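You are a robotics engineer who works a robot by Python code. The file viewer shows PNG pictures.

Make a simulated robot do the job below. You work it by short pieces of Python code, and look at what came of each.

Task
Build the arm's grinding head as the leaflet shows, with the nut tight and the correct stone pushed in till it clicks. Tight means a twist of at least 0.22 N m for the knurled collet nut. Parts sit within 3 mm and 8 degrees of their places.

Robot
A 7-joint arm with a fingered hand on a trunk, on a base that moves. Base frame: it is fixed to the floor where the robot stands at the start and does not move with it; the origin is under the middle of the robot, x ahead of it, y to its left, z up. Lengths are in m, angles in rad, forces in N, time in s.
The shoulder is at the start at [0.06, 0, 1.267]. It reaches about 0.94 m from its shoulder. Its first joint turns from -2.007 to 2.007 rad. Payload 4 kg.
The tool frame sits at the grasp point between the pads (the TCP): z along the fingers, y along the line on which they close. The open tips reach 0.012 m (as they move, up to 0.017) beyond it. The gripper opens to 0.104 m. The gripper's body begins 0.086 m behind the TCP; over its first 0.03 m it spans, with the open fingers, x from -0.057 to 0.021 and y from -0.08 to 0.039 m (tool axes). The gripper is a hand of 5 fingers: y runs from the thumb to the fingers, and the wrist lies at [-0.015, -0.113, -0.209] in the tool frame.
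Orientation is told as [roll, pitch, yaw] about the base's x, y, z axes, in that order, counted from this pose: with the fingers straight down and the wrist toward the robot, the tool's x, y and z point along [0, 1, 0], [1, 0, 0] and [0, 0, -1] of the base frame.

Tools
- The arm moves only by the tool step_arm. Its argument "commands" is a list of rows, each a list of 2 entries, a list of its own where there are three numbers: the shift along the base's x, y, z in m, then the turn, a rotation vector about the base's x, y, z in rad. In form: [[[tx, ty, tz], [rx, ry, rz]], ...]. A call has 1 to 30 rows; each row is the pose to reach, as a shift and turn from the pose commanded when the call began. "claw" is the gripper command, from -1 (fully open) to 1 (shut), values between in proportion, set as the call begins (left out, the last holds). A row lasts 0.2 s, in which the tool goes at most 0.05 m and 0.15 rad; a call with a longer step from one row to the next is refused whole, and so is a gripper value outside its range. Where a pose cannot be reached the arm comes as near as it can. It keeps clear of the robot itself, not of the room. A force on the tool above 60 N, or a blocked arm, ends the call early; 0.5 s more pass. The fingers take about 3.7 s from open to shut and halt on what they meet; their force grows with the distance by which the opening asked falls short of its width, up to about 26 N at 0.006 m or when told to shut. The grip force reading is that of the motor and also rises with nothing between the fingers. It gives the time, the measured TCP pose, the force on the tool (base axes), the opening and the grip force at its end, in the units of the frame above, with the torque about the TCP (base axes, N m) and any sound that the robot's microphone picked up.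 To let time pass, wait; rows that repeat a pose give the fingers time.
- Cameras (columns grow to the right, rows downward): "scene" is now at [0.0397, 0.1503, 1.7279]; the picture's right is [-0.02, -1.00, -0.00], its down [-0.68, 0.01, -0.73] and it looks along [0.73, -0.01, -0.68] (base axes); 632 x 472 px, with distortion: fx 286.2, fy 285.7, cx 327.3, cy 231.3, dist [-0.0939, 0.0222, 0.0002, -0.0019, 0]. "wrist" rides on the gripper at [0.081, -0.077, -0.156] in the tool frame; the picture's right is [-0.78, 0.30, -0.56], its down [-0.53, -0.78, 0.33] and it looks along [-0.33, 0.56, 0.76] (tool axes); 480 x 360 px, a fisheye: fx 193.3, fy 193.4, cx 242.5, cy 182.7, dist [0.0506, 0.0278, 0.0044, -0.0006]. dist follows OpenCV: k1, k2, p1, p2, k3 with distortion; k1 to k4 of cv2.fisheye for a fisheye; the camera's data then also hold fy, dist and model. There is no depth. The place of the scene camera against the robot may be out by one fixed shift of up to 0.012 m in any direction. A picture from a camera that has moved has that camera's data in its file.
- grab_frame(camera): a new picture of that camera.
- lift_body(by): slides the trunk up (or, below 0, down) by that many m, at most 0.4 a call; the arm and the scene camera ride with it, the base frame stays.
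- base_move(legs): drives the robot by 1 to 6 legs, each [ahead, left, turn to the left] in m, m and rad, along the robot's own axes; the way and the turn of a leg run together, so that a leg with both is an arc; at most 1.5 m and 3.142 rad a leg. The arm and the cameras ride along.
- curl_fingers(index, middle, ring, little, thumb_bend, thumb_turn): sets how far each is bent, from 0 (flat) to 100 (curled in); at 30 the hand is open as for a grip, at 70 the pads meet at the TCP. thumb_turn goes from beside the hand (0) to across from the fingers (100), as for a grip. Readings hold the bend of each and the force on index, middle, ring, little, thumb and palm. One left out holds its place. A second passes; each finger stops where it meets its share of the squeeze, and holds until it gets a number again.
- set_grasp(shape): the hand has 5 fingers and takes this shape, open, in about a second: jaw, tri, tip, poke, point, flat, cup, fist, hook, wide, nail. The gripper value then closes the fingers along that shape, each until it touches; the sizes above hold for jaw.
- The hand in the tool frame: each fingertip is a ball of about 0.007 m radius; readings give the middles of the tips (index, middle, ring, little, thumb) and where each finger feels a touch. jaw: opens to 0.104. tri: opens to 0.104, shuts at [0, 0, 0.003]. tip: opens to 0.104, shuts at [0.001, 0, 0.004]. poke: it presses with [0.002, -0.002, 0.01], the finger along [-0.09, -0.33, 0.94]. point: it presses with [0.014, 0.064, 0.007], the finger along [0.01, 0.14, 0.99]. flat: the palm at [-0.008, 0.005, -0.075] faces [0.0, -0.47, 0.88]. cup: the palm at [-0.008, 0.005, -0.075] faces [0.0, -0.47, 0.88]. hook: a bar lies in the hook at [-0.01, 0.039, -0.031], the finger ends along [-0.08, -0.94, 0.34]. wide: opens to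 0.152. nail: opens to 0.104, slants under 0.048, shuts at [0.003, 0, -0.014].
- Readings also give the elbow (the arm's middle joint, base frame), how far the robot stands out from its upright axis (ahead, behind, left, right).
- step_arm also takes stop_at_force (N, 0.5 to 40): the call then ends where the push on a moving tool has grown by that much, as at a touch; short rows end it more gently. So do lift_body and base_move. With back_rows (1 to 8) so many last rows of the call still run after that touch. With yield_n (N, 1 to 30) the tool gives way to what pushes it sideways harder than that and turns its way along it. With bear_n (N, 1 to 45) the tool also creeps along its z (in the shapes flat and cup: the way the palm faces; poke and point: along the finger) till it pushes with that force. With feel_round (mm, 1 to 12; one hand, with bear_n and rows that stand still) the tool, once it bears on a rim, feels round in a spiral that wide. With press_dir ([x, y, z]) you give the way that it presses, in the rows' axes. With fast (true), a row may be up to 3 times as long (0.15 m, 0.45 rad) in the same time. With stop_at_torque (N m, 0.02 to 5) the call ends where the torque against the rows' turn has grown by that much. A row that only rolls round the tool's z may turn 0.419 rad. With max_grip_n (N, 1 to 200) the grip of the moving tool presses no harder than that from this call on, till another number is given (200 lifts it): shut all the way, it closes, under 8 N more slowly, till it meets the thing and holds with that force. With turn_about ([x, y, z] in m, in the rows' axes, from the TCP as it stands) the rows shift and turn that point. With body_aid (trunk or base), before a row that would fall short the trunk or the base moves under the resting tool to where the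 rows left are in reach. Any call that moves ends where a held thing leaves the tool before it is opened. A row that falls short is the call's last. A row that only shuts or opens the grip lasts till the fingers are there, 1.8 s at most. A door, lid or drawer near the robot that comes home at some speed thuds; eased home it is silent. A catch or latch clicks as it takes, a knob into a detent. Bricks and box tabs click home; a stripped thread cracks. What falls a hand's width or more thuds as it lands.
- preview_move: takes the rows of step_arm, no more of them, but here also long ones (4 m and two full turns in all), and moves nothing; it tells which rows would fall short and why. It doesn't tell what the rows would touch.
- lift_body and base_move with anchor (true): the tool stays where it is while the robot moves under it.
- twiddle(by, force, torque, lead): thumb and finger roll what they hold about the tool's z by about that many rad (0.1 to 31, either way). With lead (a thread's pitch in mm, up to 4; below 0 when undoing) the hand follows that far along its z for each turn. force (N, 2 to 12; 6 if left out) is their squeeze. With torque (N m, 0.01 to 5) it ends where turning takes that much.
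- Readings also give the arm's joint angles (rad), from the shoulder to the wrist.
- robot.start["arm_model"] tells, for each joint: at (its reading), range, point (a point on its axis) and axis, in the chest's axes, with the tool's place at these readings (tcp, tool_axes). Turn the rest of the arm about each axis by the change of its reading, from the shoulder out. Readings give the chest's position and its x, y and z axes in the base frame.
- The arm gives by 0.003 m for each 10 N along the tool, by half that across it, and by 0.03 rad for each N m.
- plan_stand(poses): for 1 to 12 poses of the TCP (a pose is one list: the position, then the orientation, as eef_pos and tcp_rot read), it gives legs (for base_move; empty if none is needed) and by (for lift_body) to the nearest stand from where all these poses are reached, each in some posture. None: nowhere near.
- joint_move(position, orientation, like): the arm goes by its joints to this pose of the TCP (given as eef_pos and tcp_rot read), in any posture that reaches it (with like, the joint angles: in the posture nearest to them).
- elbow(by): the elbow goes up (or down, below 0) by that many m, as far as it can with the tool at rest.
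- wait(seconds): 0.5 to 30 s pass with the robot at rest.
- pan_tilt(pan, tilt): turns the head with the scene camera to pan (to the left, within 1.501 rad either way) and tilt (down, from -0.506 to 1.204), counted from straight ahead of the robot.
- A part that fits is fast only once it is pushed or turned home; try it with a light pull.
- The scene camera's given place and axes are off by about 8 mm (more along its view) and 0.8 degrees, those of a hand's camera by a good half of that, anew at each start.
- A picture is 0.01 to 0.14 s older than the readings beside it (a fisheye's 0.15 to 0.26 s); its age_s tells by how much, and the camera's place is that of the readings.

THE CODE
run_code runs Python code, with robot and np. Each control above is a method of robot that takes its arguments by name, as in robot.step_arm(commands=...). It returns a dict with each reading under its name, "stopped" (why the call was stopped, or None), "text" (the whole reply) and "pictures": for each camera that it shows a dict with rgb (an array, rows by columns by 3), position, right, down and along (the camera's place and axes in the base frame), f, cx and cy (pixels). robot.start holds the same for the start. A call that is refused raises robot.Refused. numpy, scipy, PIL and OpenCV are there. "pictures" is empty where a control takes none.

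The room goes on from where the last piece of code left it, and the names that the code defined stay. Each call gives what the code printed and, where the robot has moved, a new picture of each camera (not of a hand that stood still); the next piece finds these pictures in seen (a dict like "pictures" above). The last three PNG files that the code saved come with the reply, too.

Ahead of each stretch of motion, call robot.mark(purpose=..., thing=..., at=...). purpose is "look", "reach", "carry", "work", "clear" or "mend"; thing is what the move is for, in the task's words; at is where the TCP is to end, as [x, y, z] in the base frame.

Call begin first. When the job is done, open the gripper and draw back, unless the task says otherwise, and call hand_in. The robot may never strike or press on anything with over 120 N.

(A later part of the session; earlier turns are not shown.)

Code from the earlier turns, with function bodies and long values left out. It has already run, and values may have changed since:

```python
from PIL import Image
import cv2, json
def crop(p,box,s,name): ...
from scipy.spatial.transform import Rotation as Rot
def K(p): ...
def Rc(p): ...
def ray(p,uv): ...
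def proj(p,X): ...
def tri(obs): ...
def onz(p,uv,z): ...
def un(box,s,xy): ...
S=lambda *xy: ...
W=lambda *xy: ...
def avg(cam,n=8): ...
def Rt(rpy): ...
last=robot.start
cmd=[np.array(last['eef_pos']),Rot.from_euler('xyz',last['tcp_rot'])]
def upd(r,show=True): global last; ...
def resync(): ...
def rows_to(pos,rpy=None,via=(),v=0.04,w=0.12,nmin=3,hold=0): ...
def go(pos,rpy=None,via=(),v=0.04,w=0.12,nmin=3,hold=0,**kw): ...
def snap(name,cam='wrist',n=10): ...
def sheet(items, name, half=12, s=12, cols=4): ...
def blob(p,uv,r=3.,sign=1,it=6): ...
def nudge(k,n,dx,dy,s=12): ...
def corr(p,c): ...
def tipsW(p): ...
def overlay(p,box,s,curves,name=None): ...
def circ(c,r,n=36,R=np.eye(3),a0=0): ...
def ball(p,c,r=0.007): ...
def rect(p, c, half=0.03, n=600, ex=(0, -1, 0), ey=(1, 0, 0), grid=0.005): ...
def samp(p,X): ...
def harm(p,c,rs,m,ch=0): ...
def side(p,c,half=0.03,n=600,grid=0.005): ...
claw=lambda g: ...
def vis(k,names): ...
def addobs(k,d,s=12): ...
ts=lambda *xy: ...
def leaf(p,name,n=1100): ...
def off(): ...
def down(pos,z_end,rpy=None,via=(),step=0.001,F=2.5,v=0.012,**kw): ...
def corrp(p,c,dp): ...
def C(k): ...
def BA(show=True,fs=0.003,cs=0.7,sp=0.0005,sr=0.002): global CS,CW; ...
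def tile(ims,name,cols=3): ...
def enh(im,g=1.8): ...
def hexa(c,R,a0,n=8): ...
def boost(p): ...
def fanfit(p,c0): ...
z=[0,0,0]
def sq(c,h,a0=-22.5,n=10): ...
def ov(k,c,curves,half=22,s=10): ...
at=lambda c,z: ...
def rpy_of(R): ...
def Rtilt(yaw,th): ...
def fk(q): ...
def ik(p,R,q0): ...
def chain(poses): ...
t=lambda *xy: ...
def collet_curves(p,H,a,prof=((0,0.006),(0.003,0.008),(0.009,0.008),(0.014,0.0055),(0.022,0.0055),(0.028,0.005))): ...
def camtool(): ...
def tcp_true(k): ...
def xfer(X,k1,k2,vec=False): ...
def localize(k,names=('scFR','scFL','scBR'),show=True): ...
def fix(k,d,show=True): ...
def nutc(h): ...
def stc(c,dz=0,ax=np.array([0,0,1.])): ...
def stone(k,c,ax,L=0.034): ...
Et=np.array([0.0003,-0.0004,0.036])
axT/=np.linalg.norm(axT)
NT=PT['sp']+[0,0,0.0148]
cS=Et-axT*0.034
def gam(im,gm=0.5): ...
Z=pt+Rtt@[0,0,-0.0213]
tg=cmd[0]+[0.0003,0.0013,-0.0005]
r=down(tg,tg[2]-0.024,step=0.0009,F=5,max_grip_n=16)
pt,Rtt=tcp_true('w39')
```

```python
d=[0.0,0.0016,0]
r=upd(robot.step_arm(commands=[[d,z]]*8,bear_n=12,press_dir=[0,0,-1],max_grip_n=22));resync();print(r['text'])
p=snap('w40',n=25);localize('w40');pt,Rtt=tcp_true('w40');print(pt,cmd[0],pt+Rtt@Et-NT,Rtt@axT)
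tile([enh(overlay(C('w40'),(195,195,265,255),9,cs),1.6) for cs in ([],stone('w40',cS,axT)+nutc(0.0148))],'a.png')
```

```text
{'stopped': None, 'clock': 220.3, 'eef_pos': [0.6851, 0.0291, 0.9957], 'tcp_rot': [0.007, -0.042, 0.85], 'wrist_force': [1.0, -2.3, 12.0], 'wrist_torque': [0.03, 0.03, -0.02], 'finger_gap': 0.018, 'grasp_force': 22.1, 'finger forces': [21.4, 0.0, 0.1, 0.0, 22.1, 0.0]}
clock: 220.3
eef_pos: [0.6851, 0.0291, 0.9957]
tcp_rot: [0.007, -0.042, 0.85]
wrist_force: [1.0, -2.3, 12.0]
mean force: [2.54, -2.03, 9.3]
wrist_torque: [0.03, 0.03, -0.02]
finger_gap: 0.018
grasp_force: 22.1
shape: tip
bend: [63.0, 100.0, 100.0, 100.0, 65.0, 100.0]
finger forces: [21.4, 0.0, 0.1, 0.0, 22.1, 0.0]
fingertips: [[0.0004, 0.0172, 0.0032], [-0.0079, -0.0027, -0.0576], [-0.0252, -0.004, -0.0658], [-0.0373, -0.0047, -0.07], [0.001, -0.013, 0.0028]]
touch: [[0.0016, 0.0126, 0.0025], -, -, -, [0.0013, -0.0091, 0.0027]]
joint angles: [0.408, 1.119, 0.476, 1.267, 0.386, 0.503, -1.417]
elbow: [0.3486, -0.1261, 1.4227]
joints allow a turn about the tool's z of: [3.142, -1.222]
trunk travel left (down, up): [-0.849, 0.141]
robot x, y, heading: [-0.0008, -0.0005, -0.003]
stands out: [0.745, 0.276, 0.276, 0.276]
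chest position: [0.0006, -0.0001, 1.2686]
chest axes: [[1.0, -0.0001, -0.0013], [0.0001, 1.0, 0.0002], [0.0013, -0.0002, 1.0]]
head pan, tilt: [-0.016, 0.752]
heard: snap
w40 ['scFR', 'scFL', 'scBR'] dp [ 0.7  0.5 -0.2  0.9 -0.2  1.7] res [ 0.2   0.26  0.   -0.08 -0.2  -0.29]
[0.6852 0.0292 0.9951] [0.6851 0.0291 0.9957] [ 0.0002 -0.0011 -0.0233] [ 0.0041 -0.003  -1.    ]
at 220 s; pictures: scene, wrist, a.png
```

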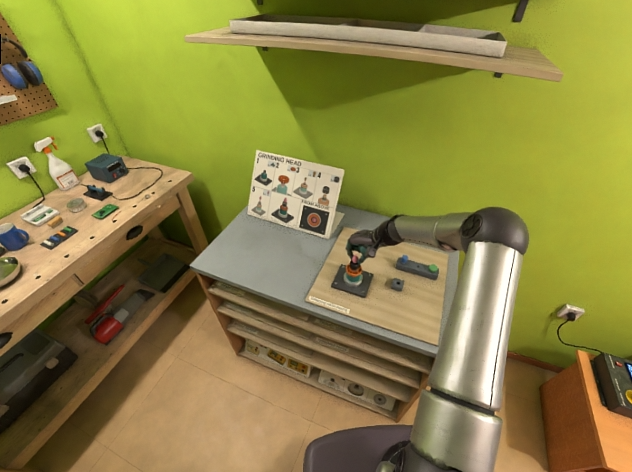

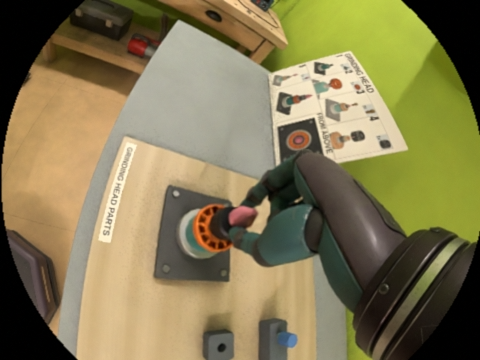

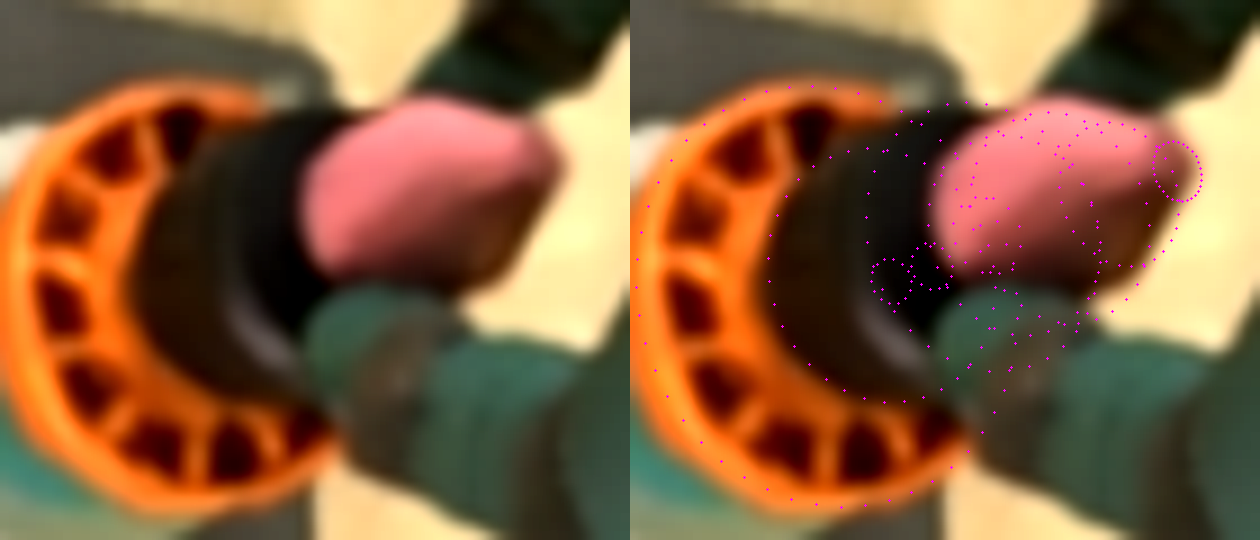

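```python
r=upd(robot.step_arm(commands=[[z,z]]*7,bear_n=3,press_dir=[0,0,1]));resync();print(r['text'])
p=snap('w41',n=25);localize('w41');pt,Rtt=tcp_true('w41');print(pt,cmd[0],pt+Rtt@Et-NT,Rtt@axT)
tile([enh(overlay(C(k),(195,195,265,255),9,[]),1.6) for k in ('w40','w41')],'a.png')
```

```text
{'stopped': None, 'clock': 221.9, 'eef_pos': [0.6845, 0.0293, 1.0019], 'tcp_rot': [0.008, -0.039, 0.85], 'wrist_force': [4.8, -0.4, -3.1], 'wrist_torque': [-0.03, -0.02, -0.01], 'finger_gap': 0.0174, 'grasp_force': 22.2, 'finger forces': [21.0, 0.1, 0.1, 0.0, 18.3, 0.0]}
clock: 221.9
eef_pos: [0.6845, 0.0293, 1.0019]
tcp_rot: [0.008, -0.039, 0.85]
wrist_force: [4.8, -0.4, -3.1]
mean force: [3.84, -1.2, -0.13]
wrist_torque: [-0.03, -0.02, -0.01]
finger_gap: 0.0174
grasp_force: 22.2
shape: tip
bend: [63.0, 100.0, 100.0, 100.0, 65.0, 100.0]
finger forces: [21.0, 0.1, 0.1, 0.0, 18.3, 0.0]
fingertips: [[0.0012, 0.0163, 0.0039], [-0.0079, -0.0027, -0.0576], [-0.0252, -0.004, -0.0658], [-0.0373, -0.0047, -0.07], [-0.0007, -0.0133, 0.0026]]
touch: [[0.0018, 0.0131, 0.0044], -, -, -, [0.0006, -0.0089, 0.003]]
joint angles: [0.41, 1.1, 0.476, 1.279, 0.382, 0.511, -1.407]
elbow: [0.3455, -0.1237, 1.425]
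joints allow a turn about the tool's z of: [3.142, -1.222]
trunk travel left (down, up): [-0.849, 0.141]
robot x, y, heading: [-0.0008, -0.0005, -0.003]
stands out: [0.745, 0.276, 0.276, 0.276]
chest position: [0.0037, 0.0005, 1.2681]
chest axes: [[1.0, 0.0, -0.0029], [0.0, 1.0, -0.0001], [0.0029, 0.0001, 1.0]]
head pan, tilt: [-0.016, 0.752]
heard: pop
w41 ['scFR', 'scFL', 'scBR'] dp [-1.  -0.7 -0.6 -1.5  0.8  2.9] res [ 0.12  0.06 -0.34  0.16  0.08 -0.14]
[0.6845 0.0298 1.0015] [0.6845 0.0293 1.0019] [-0.0007 -0.0005 -0.0169] [-0.0023 -0.0044 -1.    ]
at 222 s; pictures: scene, wrist, a.png
```

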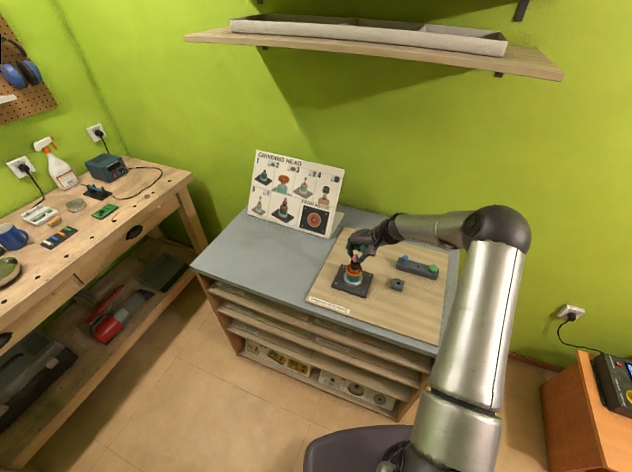

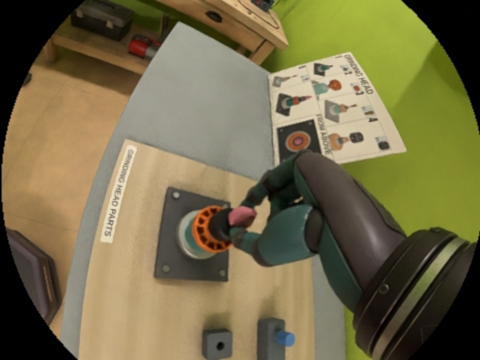

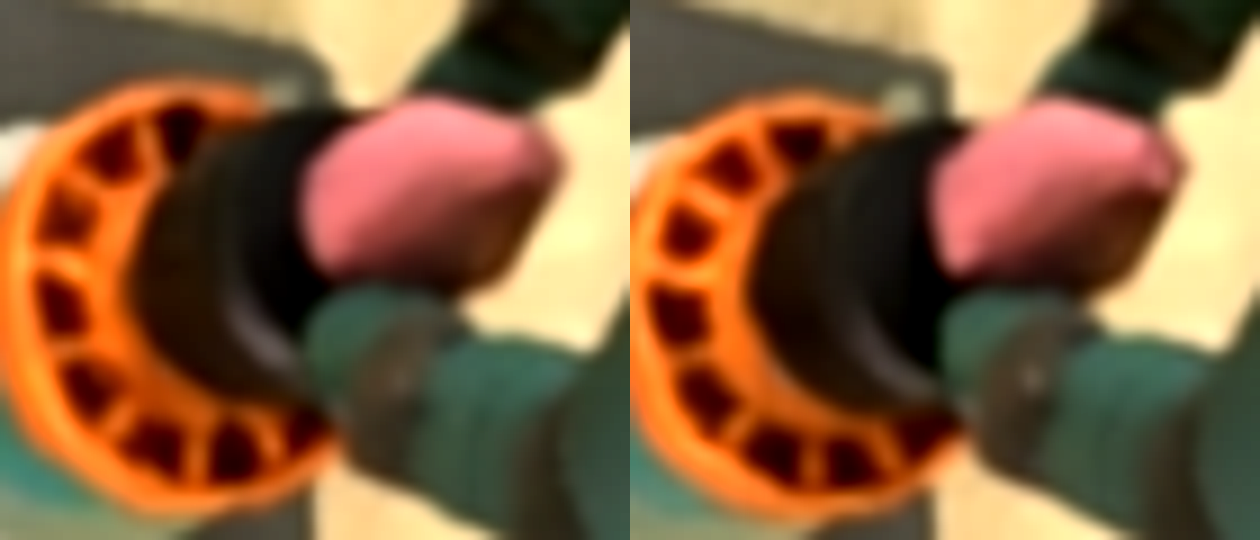

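```python
robot.mark(purpose='mend',thing='pink cone stone',at=[0.6857,0.0295,0.995])
rows=[[[0.0012,0,h],z] for h in (0.001,0.003,0.005,0.005,0.003,0.001,-0.0005,-0.0012,-0.0012,-0.0012)]
r=upd(robot.step_arm(commands=rows));resync();print(r.get('mean force'),r.get('heard'))
r=upd(robot.step_arm(commands=[[z,z]]*11,bear_n=14,press_dir=[0,0,-1]));resync();print(r['text'])
p=snap('w42',n=25);localize('w42');pt,Rtt=tcp_true('w42');print(pt,cmd[0],pt+Rtt@Et-NT,Rtt@axT)
tile([enh(overlay(C(k),(195,195,265,255),9,[]),1.6) for k in ('w40','w42')],'a.png')
```

```text
{'stopped': None, 'clock': 224.0, 'eef_pos': [0.6855, 0.03, 1.0047], 'tcp_rot': [0.01, -0.039, 0.852], 'wrist_force': [-0.3, -1.7, 2.3], 'wrist_torque': [-0.05, 0.02, -0.01], 'finger_gap': 0.0167, 'grasp_force': 22.6, 'finger forces': [19.8, 0.0, 0.2, 0.1, 20.7, 0.0]}
[-0.05, -2.33, 2.06] None
{'stopped': None, 'clock': 226.4, 'eef_pos': [0.6848, 0.0304, 0.9952], 'tcp_rot': [0.01, -0.041, 0.85], 'wrist_force': [-1.0, -2.2, 14.1], 'wrist_torque': [0.0, 0.08, -0.03], 'finger_gap': 0.0174, 'grasp_force': 21.9, 'finger forces': [20.5, 0.0, 0.1, 0.0, 23.1, 0.0]}
clock: 226.4
eef_pos: [0.6848, 0.0304, 0.9952]
tcp_rot: [0.01, -0.041, 0.85]
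wrist_force: [-1.0, -2.2, 14.1]
mean force: [-0.85, -2.76, 8.63]
wrist_torque: [0.0, 0.08, -0.03]
finger_gap: 0.0174
grasp_force: 21.9
shape: tip
bend: [64.0, 100.0, 100.0, 100.0, 65.0, 100.0]
finger forces: [20.5, 0.0, 0.1, 0.0, 23.1, 0.0]
fingertips: [[0.0003, 0.0161, 0.0029], [-0.0079, -0.0027, -0.0576], [-0.0252, -0.004, -0.0658], [-0.0373, -0.0047, -0.07], [0.0001, -0.0137, 0.0034]]
touch: [[0.0003, 0.0127, 0.0028], -, -, -, [0.0012, -0.0088, 0.0026]]
joint angles: [0.405, 1.124, 0.476, 1.258, 0.379, 0.51, -1.408]
elbow: [0.3488, -0.1222, 1.4196]
joints allow a turn about the tool's z of: [3.142, -1.222]
trunk travel left (down, up): [-0.849, 0.141]
robot x, y, heading: [-0.0008, -0.0005, -0.003]
stands out: [0.746, 0.276, 0.276, 0.276]
chest position: [-0.0002, -0.0002, 1.2693]
chest axes: [[1.0, 0.0, -0.0007], [0.0, 1.0, 0.0002], [0.0007, -0.0002, 1.0]]
head pan, tilt: [-0.016, 0.752]
heard: snap
w42 ['scFR', 'scFL', 'scBR'] dp [ 0.1 -0.2  0.3 -0.1  0.2  1.8] res [ 0.27  0.17 -0.18 -0.17 -0.09 -0.02]
[0.6859 0.0298 0.9949] [0.6848 0.0304 0.9952] [ 0.0007 -0.0005 -0.0235] [-0.0014 -0.0026 -1.    ]
at 226 s; pictures: scene, wrist, a.png
```

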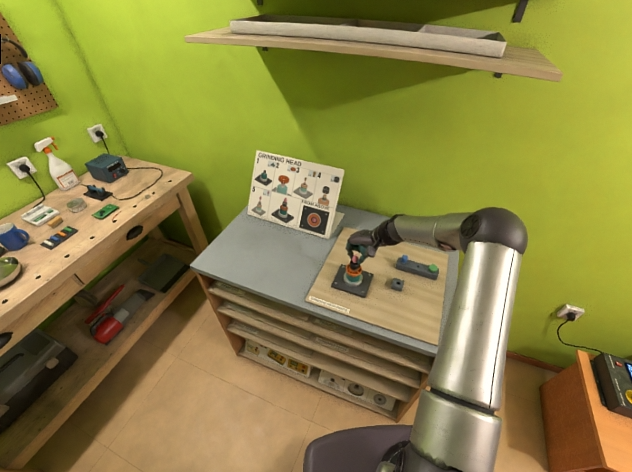

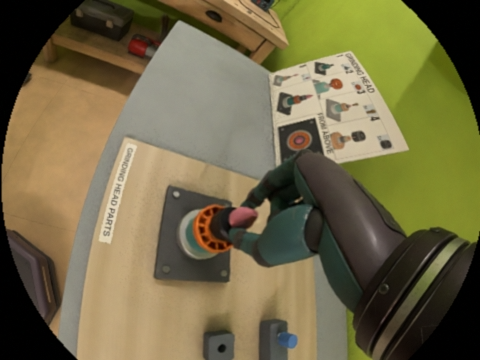

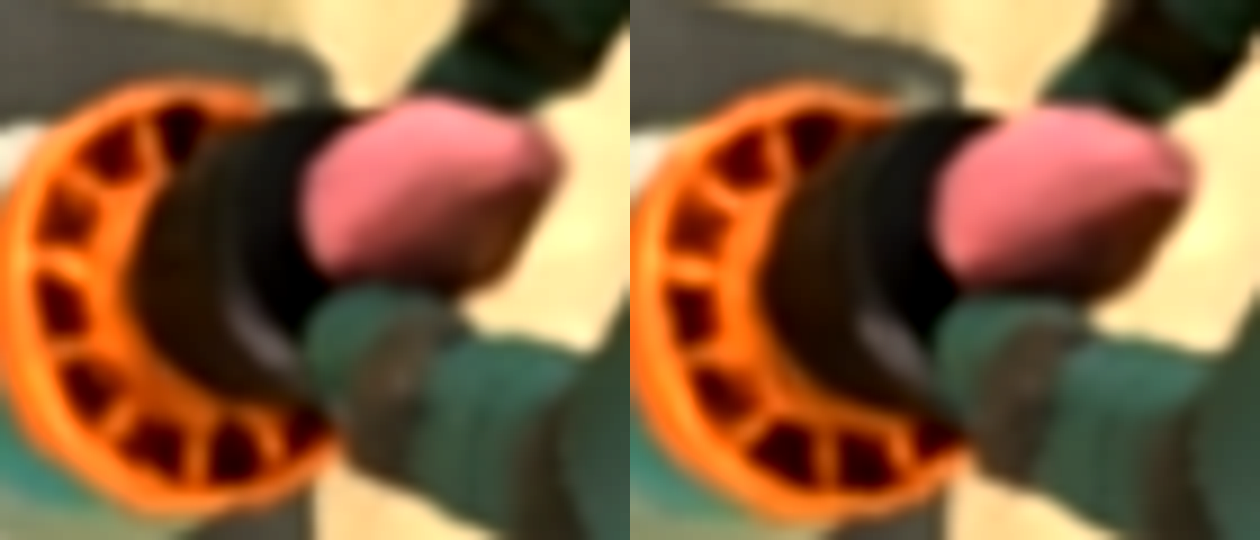

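```python
robot.mark(purpose='work',thing='pink cone stone',at=[0.685,0.030,0.996])
def ease(dz,dxy=(0,0)):
    n=max(1,int(np.ceil(dz/0.0006)))
    rows=[[[dxy[0]*i/n,dxy[1]*i/n,dz*i/n],z] for i in range(1,n+1)];rows+=[rows[-1]]*3
    r=upd(robot.step_arm(commands=rows),False);print(round(dz*1000,2),r['eef_pos'],r['wrist_force'],r.get('mean force'),r.get('heard'));return r
r=ease(0.0004,(0,-0.0003))
for i in range(3):
    F=r['mean force'][2]
    if F<-1.2 or r.get('heard'): break
    r=ease((F+2)*0.00028)
resync()
p=snap('w43',n=25);localize('w43');pt,Rtt=tcp_true('w43');print(pt,pt+Rtt@Et-NT)
```

```text
0.4 [0.6848, 0.0305, 0.9953] [-0.5, -3.5, 12.5] [-1.4, -3.27, 12.43] None
4.04 [0.6849, 0.0304, 0.9955] [1.3, -1.3, 5.4] [0.63, -1.06, 5.47] None
2.09 [0.6847, 0.0307, 0.9958] [1.6, -2.9, 1.6] [1.1, -2.45, 1.85] None
1.08 [0.6848, 0.0306, 0.9959] [0.2, -1.7, -0.4] [0.93, -1.56, -0.07] None
w43 ['scFR', 'scFL', 'scBR'] dp [ 1.2  0.2  0.3  0.2 -0.9  0.9] res [ 0.12  0.08  0.01 -0.04 -0.02 -0.12]
[0.6851 0.0299 0.9961] [-0.0002 -0.0003 -0.0224]
at 232 s; pictures: scene, wrist
```

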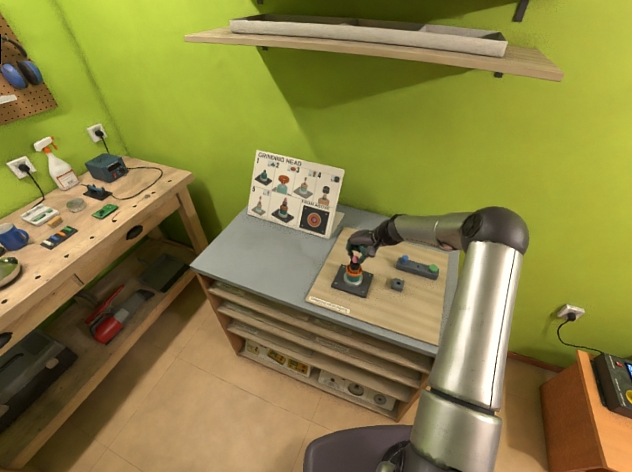

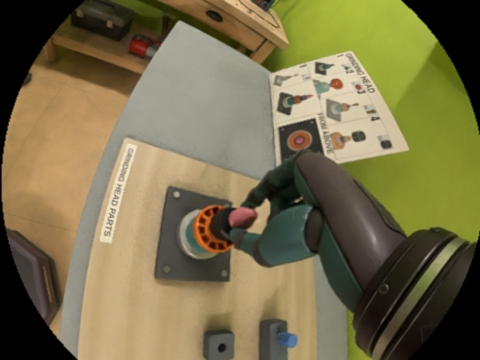

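```python
r=ease(0.0012,(0.0002,-0.0003));resync()
p=snap('w44',n=25);localize('w44');pt,Rtt=tcp_true('w44');print(pt,pt+Rtt@Et-NT)
tile([enh(overlay(C(k),(195,195,265,255),9,[]),1.6) for k in ('w42','w44')],'a.png')
```

```text
1.2 [0.685, 0.0289, 0.9977] [0.4, -0.3, -1.3] [0.4, -0.24, -0.92] pop
w44 ['scFR', 'scFL', 'scBR'] dp [ 0.   0.4 -0.8 -0.1  0.2  3.5] res [ 0.26  0.15 -0.29  0.12 -0.07 -0.35]
[0.685  0.0297 0.9976] [-0.0003 -0.0005 -0.0208]
at 233 s; pictures: scene, wrist, a.png
```

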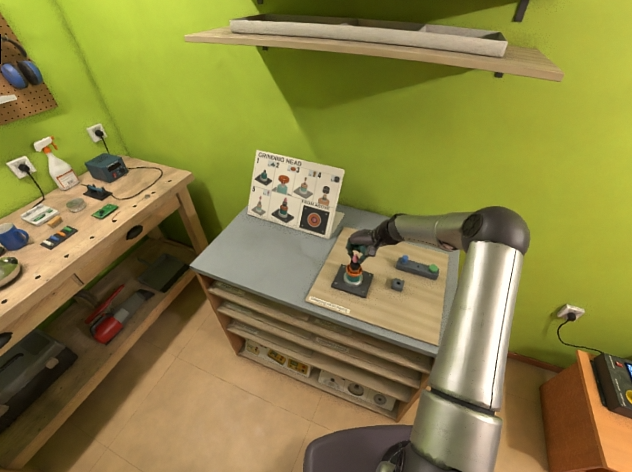

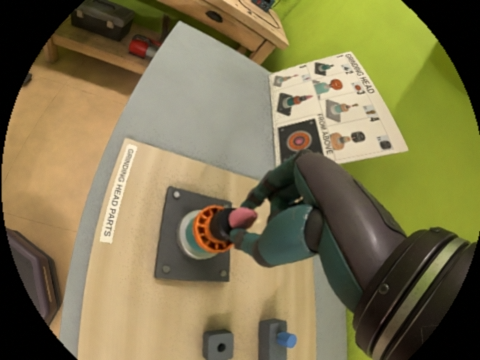

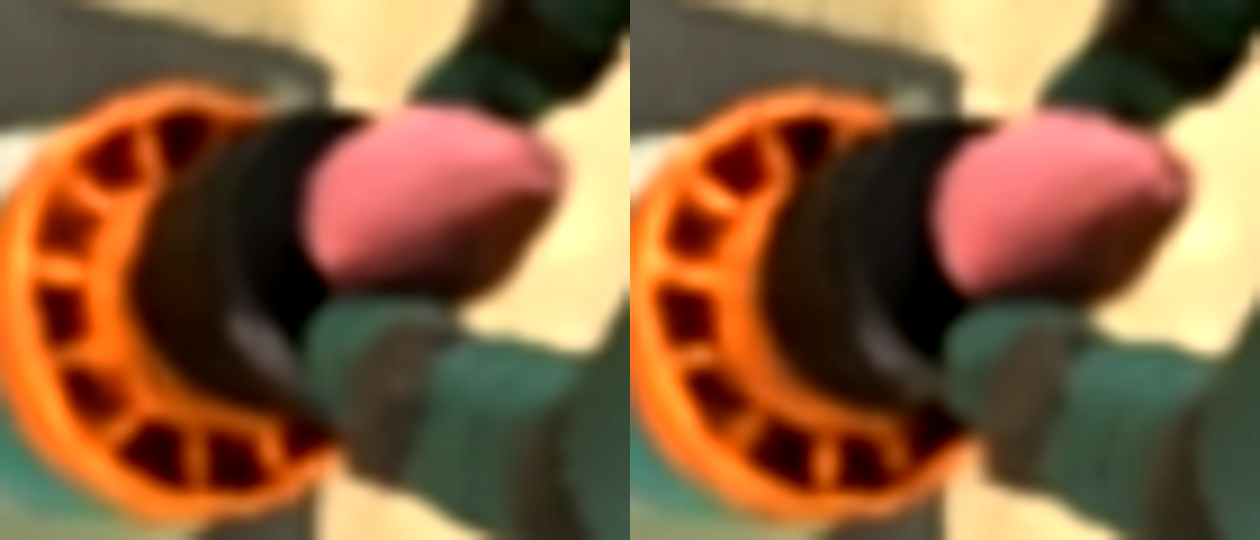

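```python
t=lambda *xy:un((0,0),3,xy)
L={n:tri([(C('w2'),t(*a)),(C('s0'),ts(*b)),(C('w5'),t(*c))]+([(C('w23'),t(*d))] if d else []))[0] for n,a,b,c,d in [('TL',(1031,4),(170,72),(991,52),(1064,1)),('TR',(1178,171),(877,233),(1168,330),(1329,383)),('BL',(819,72),(98,590),(747,140),(775,112)),('BR',(860,247),(752,792),(790,430),None)]}
cL=sum(L.values())/4;ex=L['TR']-L['TL']+L['BR']-L['BL'];ey=L['TR']+L['TL']-L['BR']-L['BL'];ex/=np.linalg.norm(ex);ey-=ex*(ex@ey);ey/=np.linalg.norm(ey)
cF=cL+ex*(-0.022)+ey*(-0.082)
ims=[np.array(rect(C(k),cF,0.075,1000,ex,ey,0)).astype(np.float32) for k in ('w24','w23','w14','w15','w16','w17','w18','w21','w20','w19')]
acc=[ims[0]];g0=cv2.cvtColor(ims[0],cv2.COLOR_RGB2GRAY)
for im in ims[1:7]:
    M=np.eye(2,3,dtype=np.float32)
    try:
        cc,M=cv2.findTransformECC(g0,cv2.cvtColor(im,cv2.COLOR_RGB2GRAY),M,cv2.MOTION_AFFINE,(3,200,1e-6),None,9)
        if cc>0.95: acc.append(cv2.warpAffine(im,M,(1000,1000),flags=cv2.INTER_LINEAR|cv2.WARP_INVERSE_MAP,borderMode=cv2.BORDER_REPLICATE))
        print(cc)
    except Exception as e: print('fail')
A=np.mean(acc,0);A=np.clip(A+1.0*(A-cv2.GaussianBlur(A,(0,0),10)),0,255).astype(np.uint8);Image.fromarray(A).save('a.png')
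```

```text
0.997025076435456
0.9952229037926527
0.996387529674876
0.8117787454564052
0.8028165948140071
0.9151524208452989
at 233 s; pictures: a.png
```

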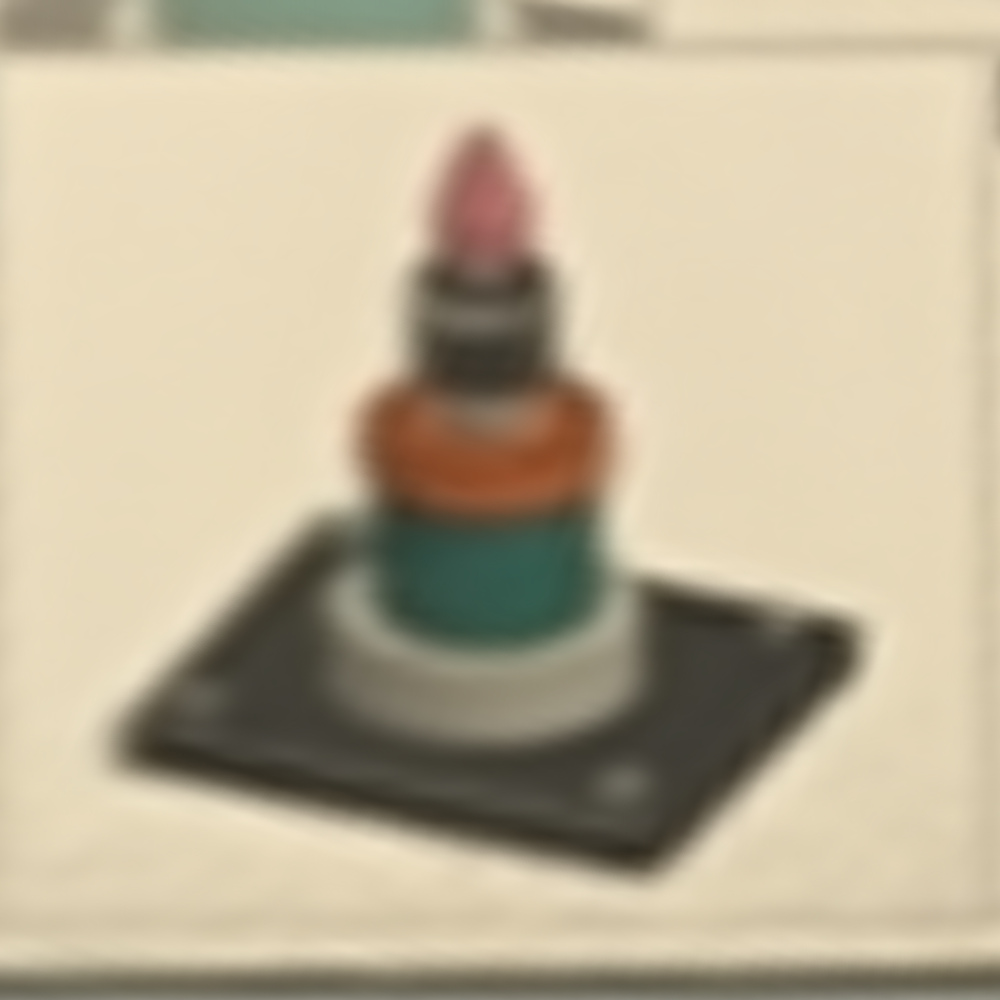

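```python
print(last['wrist_torque'],last['touch'])
robot.mark(purpose='mend',thing='pink cone stone',at=[0.6853,0.0297,1.024])
r=go(cmd[0]+[0,0,0.0255],v=0.007,hold=3,max_grip_n=14);print(r['text'])
p=snap('w45',n=25);localize('w45');pt,Rtt=tcp_true('w45');E=pt+Rtt@Et;print(pt,E-NT)
tile([gam(rect(C('w45'),NT,0.02,560)),gam(rect(C('w45'),at(NT,E[2]),0.02,560)),rect(C('w45'),at(NT,pt[2]-0.002),0.02,560),rect(C('w45'),at(NT,pt[2]+0.0213),0.02,560)],'a.png',2)
tile([enh(overlay(C(k),(195,195,265,255),9,stone(k,cS,axT)),1.6) for k in ('w37','w45')],'b.png')
```

```text
[0.02, 0.0, -0.02] [[0.0004, 0.012, 0.0029], None, None, None, [-0.0001, -0.0093, 0.0025]]
{'stopped': None, 'clock': 235.1, 'eef_pos': [0.6844, 0.0304, 1.0223], 'tcp_rot': [0.013, -0.037, 0.851], 'wrist_force': [-0.4, -1.1, 0.1], 'wrist_torque': [0.0, 0.03, 0.0], 'finger_gap': 0.0175, 'grasp_force': 14.0, 'finger forces': [12.7, 0.1, 0.0, 0.1, 12.5, 0.1]}
clock: 235.1
eef_pos: [0.6844, 0.0304, 1.0223]
tcp_rot: [0.013, -0.037, 0.851]
wrist_force: [-0.4, -1.1, 0.1]
mean force: [-0.36, -0.41, -0.42]
wrist_torque: [0.0, 0.03, 0.0]
finger_gap: 0.0175
grasp_force: 14.0
shape: tip
bend: [64.0, 100.0, 100.0, 100.0, 65.0, 100.0]
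finger forces: [12.7, 0.1, 0.0, 0.1, 12.5, 0.1]
fingertips: [[0.001, 0.0143, 0.0032], [-0.0079, -0.0027, -0.0576], [-0.0252, -0.004, -0.0658], [-0.0373, -0.0047, -0.07], [-0.0003, -0.0158, 0.0021]]
touch: [[0.0005, 0.0105, 0.0035], -, -, -, [0.001, -0.0101, 0.0029]]
joint angles: [0.407, 1.061, 0.473, 1.278, 0.375, 0.545, -1.375]
elbow: [0.3413, -0.1227, 1.4421]
joints allow a turn about the tool's z of: [3.142, -1.222]
trunk travel left (down, up): [-0.849, 0.141]
robot x, y, heading: [-0.0008, -0.0005, -0.003]
stands out: [0.746, 0.276, 0.276, 0.276]
chest position: [0.0026, -0.0001, 1.2685]
chest axes: [[1.0, 0.0, -0.0021], [0.0, 1.0, -0.0002], [0.0021, 0.0002, 1.0]]
head pan, tilt: [-0.016, 0.752]
w45 ['scFR', 'scFL', 'scBR'] dp [ 0.9  1.4 -0.7  2.  -0.5  0.3] res [ 0.39 -0.08 -0.06 -0.02 -0.36 -0.08]
[0.6854 0.0299 1.0218] [ 0.0001 -0.0004  0.0034]
at 235 s; pictures: scene, wrist, a.png, b.png
```

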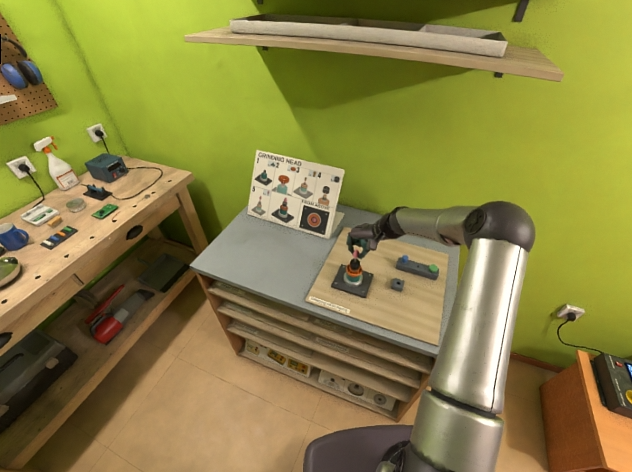

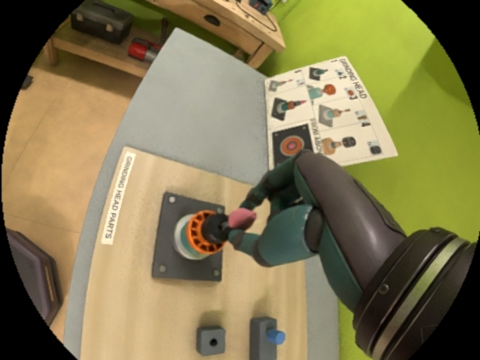

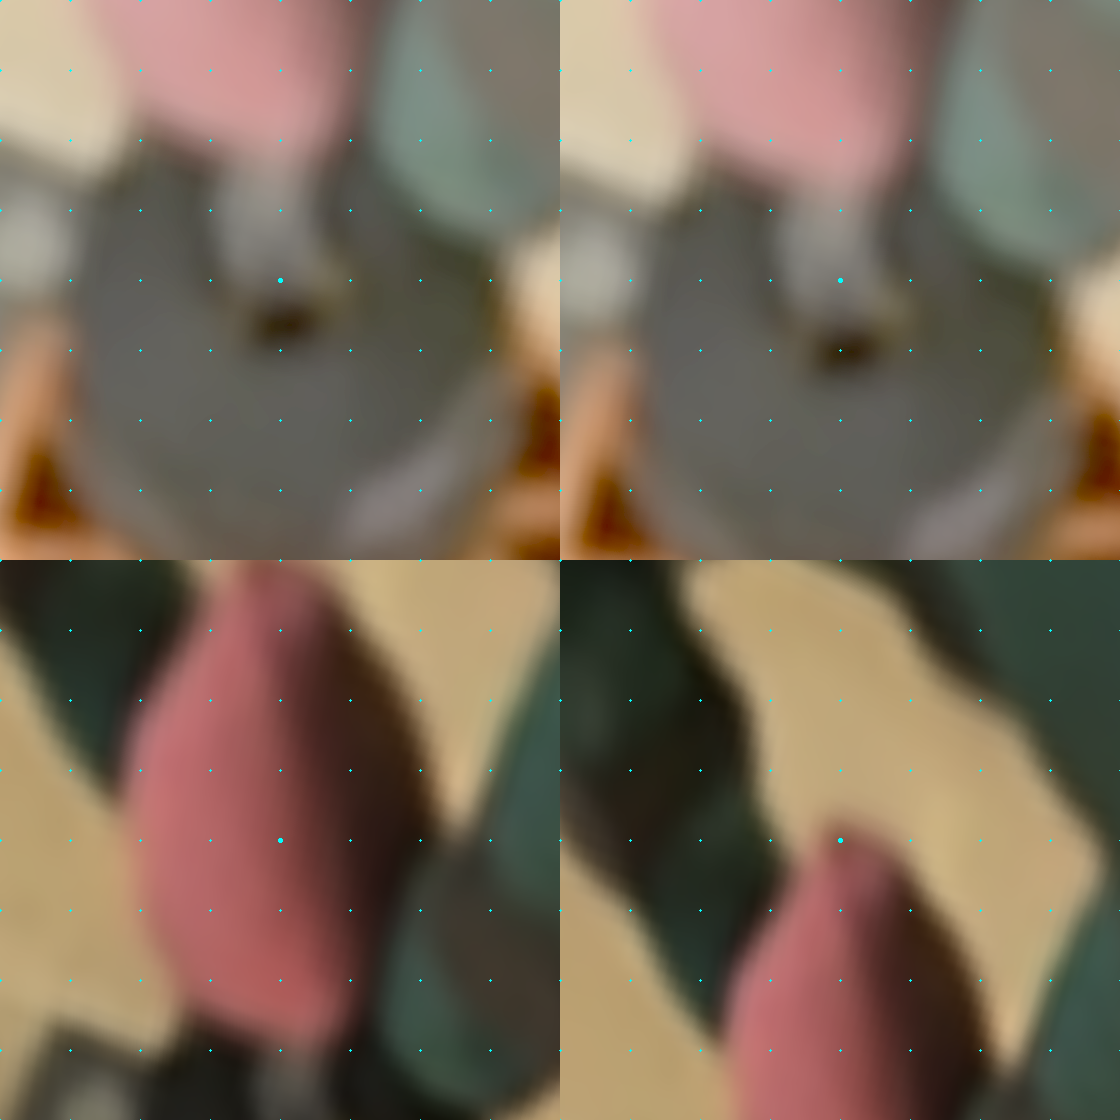

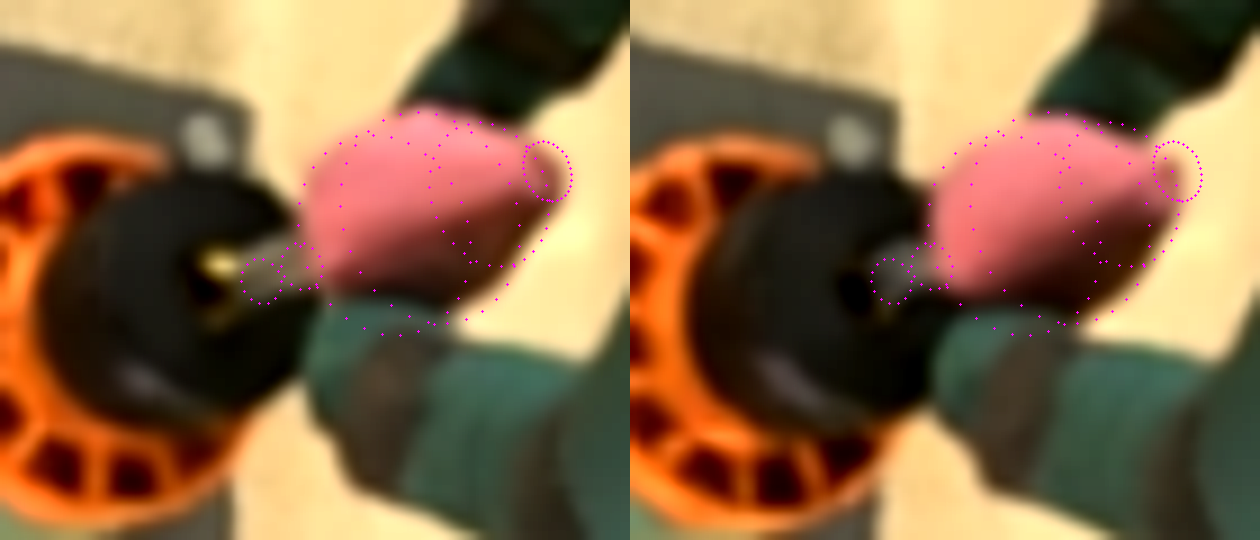

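```python
robot.mark(purpose='mend',thing='pink cone stone',at=[0.6853,0.0297,0.995])
rp=(Rot.from_rotvec([-0.027,0.018,0])*cmd[1]).as_euler('xyz')
tg=cmd[0]+[0.0004,-0.0001,-0.002]
r=down(tg,tg[2]-0.026,rpy=rp,step=0.001,F=4);print(r['text'])
p=snap('w46',n=25);localize('w46');pt,Rtt=tcp_true('w46');E=pt+Rtt@Et;print(pt,E-NT)
tile([enh(overlay(C(k),(195,195,265,255),9,stone(k,cS,axT)),1.6) for k in ('w45','w46')],'b.png')
```

```text
{'stopped': None, 'clock': 241.1, 'eef_pos': [0.6859, 0.0299, 0.9979], 'tcp_rot': [0.003, -0.012, 0.85], 'wrist_force': [0.2, -0.4, 1.9], 'wrist_torque': [0.01, 0.0, 0.0], 'finger_gap': 0.0171, 'grasp_force': 14.0, 'finger forces': [12.4, 0.2, 0.0, 0.0, 12.5, 0.0]}
clock: 241.1
eef_pos: [0.6859, 0.0299, 0.9979]
tcp_rot: [0.003, -0.012, 0.85]
wrist_force: [0.2, -0.4, 1.9]
wrist_torque: [0.01, 0.0, 0.0]
finger_gap: 0.0171
grasp_force: 14.0
shape: tip
bend: [63.0, 100.0, 100.0, 100.0, 65.0, 100.0]
finger forces: [12.4, 0.2, 0.0, 0.0, 12.5, 0.0]
fingertips: [[-0.0002, 0.0162, 0.0026], [-0.0079, -0.0027, -0.0576], [-0.0252, -0.004, -0.0658], [-0.0373, -0.0047, -0.07], [-0.0003, -0.0158, 0.0021]]
touch: [[0.0014, 0.012, 0.0037], -, -, -, [0.0014, -0.0098, 0.0036]]
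joint angles: [0.38, 1.107, 0.45, 1.255, 0.356, 0.522, -1.37]
elbow: [0.3494, -0.1155, 1.4242]
joints allow a turn about the tool's z of: [3.142, -1.222]
trunk travel left (down, up): [-0.849, 0.141]
robot x, y, heading: [-0.0008, -0.0005, -0.003]
stands out: [0.748, 0.276, 0.276, 0.276]
chest position: [0.0024, 0.0, 1.2685]
chest axes: [[1.0, 0.0, -0.002], [0.0, 1.0, -0.0002], [0.002, 0.0002, 1.0]]
head pan, tilt: [-0.016, 0.752]
w46 ['scFR', 'scFL', 'scBR'] dp [ 0.8  0.5 -0.1  0.4 -0.4  0.8] res [ 0.26 -0.05 -0.13 -0.05 -0.1   0.02]
[0.6862 0.03   0.9965] [ 0.0005 -0.0012 -0.0219]
at 241 s; pictures: scene, wrist, b.png
```

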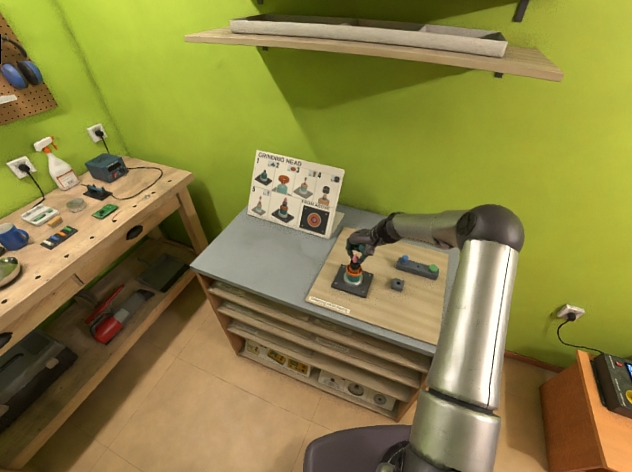

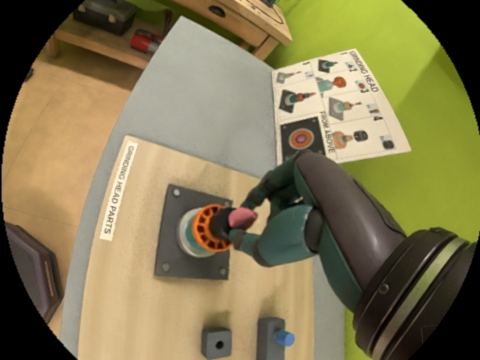

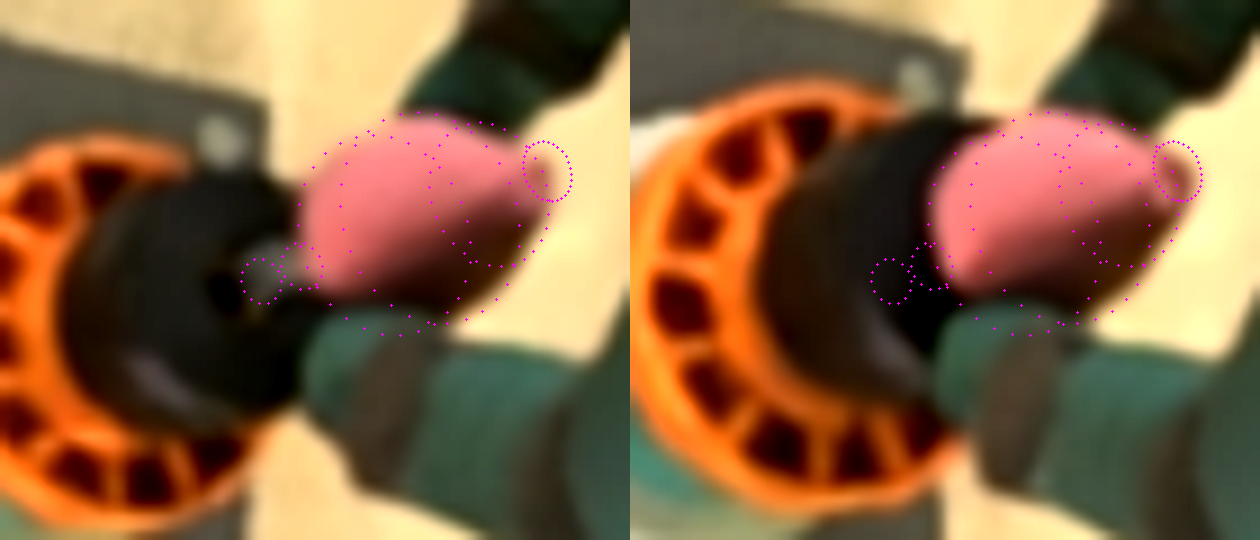

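```python
def push(dz,**kw):
    n=max(1,int(np.ceil(abs(dz)/0.001)))
    rows=[[[0,0,dz*i/n],z] for i in range(1,n+1)];rows+=[rows[-1]]*2
    r=upd(robot.step_arm(commands=rows,**kw),False);print(round(dz*1000,2),r['eef_pos'],r['wrist_force'],r.get('mean force'),r['wrist_torque'],r.get('heard'),r.get('touch'),r['finger forces']);return r
r=push(-0.0025,max_grip_n=22)
r=push(-0.003)
r=push(-0.004)
resync()
p=snap('w47',n=25);localize('w47');pt,Rtt=tcp_true('w47');E=pt+Rtt@Et;print(pt,E-NT)
tile([enh(overlay(C(k),(195,195,265,255),9,stone(k,cS,axT)),1.6) for k in ('w46','w47')],'b.png')
```

```text
-2.5 [0.6866, 0.0304, 0.9969] [0.2, -2.7, 6.8] [0.63, -2.55, 6.99] [0.01, 0.0, -0.05] snap [[0.0032, 0.0119, 0.0045], None, None, None, [0.0022, -0.0088, 0.002]] [20.7, 0.0, 0.0, 0.0, 21.4, 0.0]
-3.0 [0.6862, 0.0299, 0.9942] [-1.6, -0.7, 13.1] [-1.76, -1.6, 11.8] [0.01, 0.03, 0.09] None [[0.002, 0.0111, 0.0034], None, None, None, [0.0012, -0.0097, 0.0027]] [21.9, 0.1, 0.0, 0.0, 23.7, 0.1]
-4.0 [0.6882, 0.0299, 0.9958] [-2.4, -1.5, 18.7] [-2.04, -1.8, 18.68] [0.01, 0.02, -0.02] None [[0.0022, 0.0114, 0.0033], None, None, None, [0.001, -0.0093, 0.0036]] [23.1, 0.0, 0.0, 0.0, 25.2, 0.1]
w47 ['scFR', 'scFL', 'scBR'] dp [-0.1  0.5 -0.3 -0.1  0.2  2.6] res [ 0.2   0.05 -0.29  0.04  0.02 -0.16]
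[0.6864 0.0294 0.9948] [ 0.001  -0.0017 -0.0236]
at 245 s; pictures: scene, wrist, b.png
```

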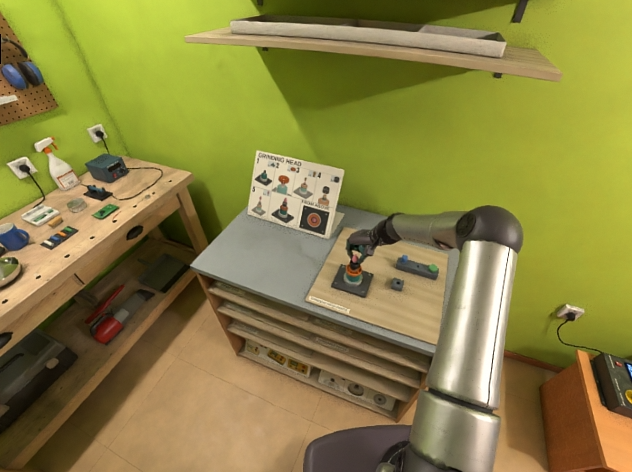

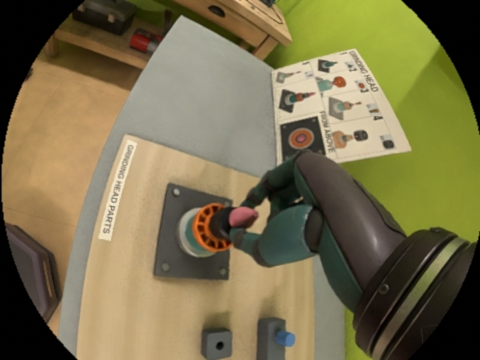

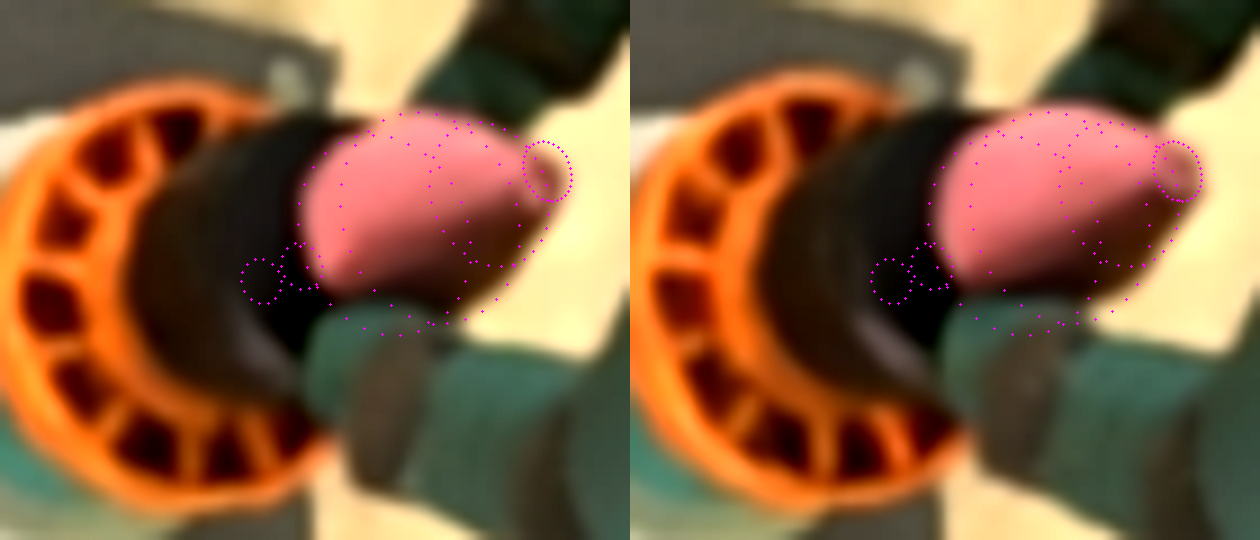

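```python
robot.mark(purpose='work',thing='pink cone stone',at=[0.686,0.030,0.996])
r=push(0.009)
r=push(0.0009,max_grip_n=10)
```

```text
9.0 [0.6861, 0.03, 0.9947] [1.8, -1.6, 4.2] [0.65, -1.59, 3.9] [0.07, 0.03, -0.03] None [[0.0021, 0.0117, 0.0032], None, None, None, [0.0014, -0.0094, 0.003]] [21.8, 0.0, 0.0, 0.0, 22.1, 0.1]
0.9 [0.6869, 0.0303, 0.9964] [-0.1, -0.9, 0.5] [0.22, -0.32, 1.05] [0.01, 0.02, -0.06] pop [[0.0012, 0.0131, 0.0034], None, None, None, [0.001, -0.0087, 0.0027]] [10.3, 0.0, 0.1, 0.0, 10.7, 0.0]
at 248 s; pictures: scene, wrist
```

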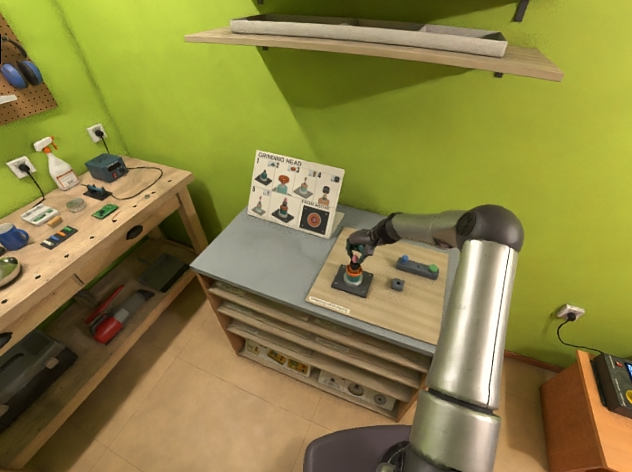

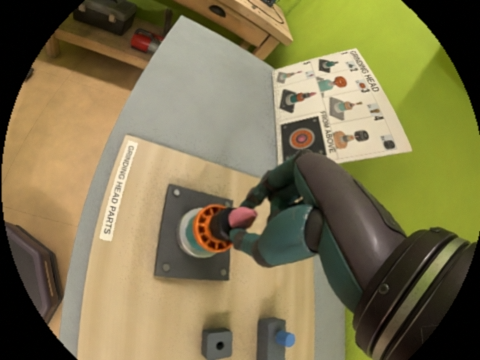

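```python
resync();p=snap('w48',n=25);localize('w48');pt,Rtt=tcp_true('w48');print(pt)
robot.mark(purpose='mend',thing='pink cone stone',at=[0.686,0.030,0.995])
r=push(-0.004,max_grip_n=14)
resync();p=snap('w49',n=25);localize('w49');pt,Rtt=tcp_true('w49');print(pt)
tile([side(C(k),NT+[0,0,0.015],0.03,420,grid=0.005) for k in ('w42','w43','w46','w47','w48','w49')],'a.png')
```

```text
w48 ['scFR', 'scFL', 'scBR'] dp [ 1.   0.9 -0.4  0.9 -0.7  1.2] res [ 0.11  0.08  0.02  0.08 -0.1  -0.31]
[0.6863 0.0305 0.9956]
-4.0 [0.6878, 0.0306, 0.9951] [-1.6, -2.0, 9.6] [-1.65, -1.0, 8.85] [0.04, 0.02, 0.0] snap [[0.0008, 0.0114, 0.0025], None, None, None, [0.0011, -0.0092, 0.003]] [14.2, 0.1, 0.1, 0.0, 16.2, 0.0]
w49 ['scFR', 'scFL', 'scBR'] dp [ 0.4  1.  -0.6  1.3  0.1  1.4] res [ 0.23  0.15 -0.04 -0.02 -0.25 -0.27]
[0.6867 0.0299 0.994 ]
view azimuth 4.36942920566968
view azimuth 4.180690101380803
view azimuth 2.3892160637074067
view azimuth 2.880304561137377
view azimuth 2.300571984887277
view azimuth 2.721350516571359
at 249 s; pictures: scene, wrist, a.png
```

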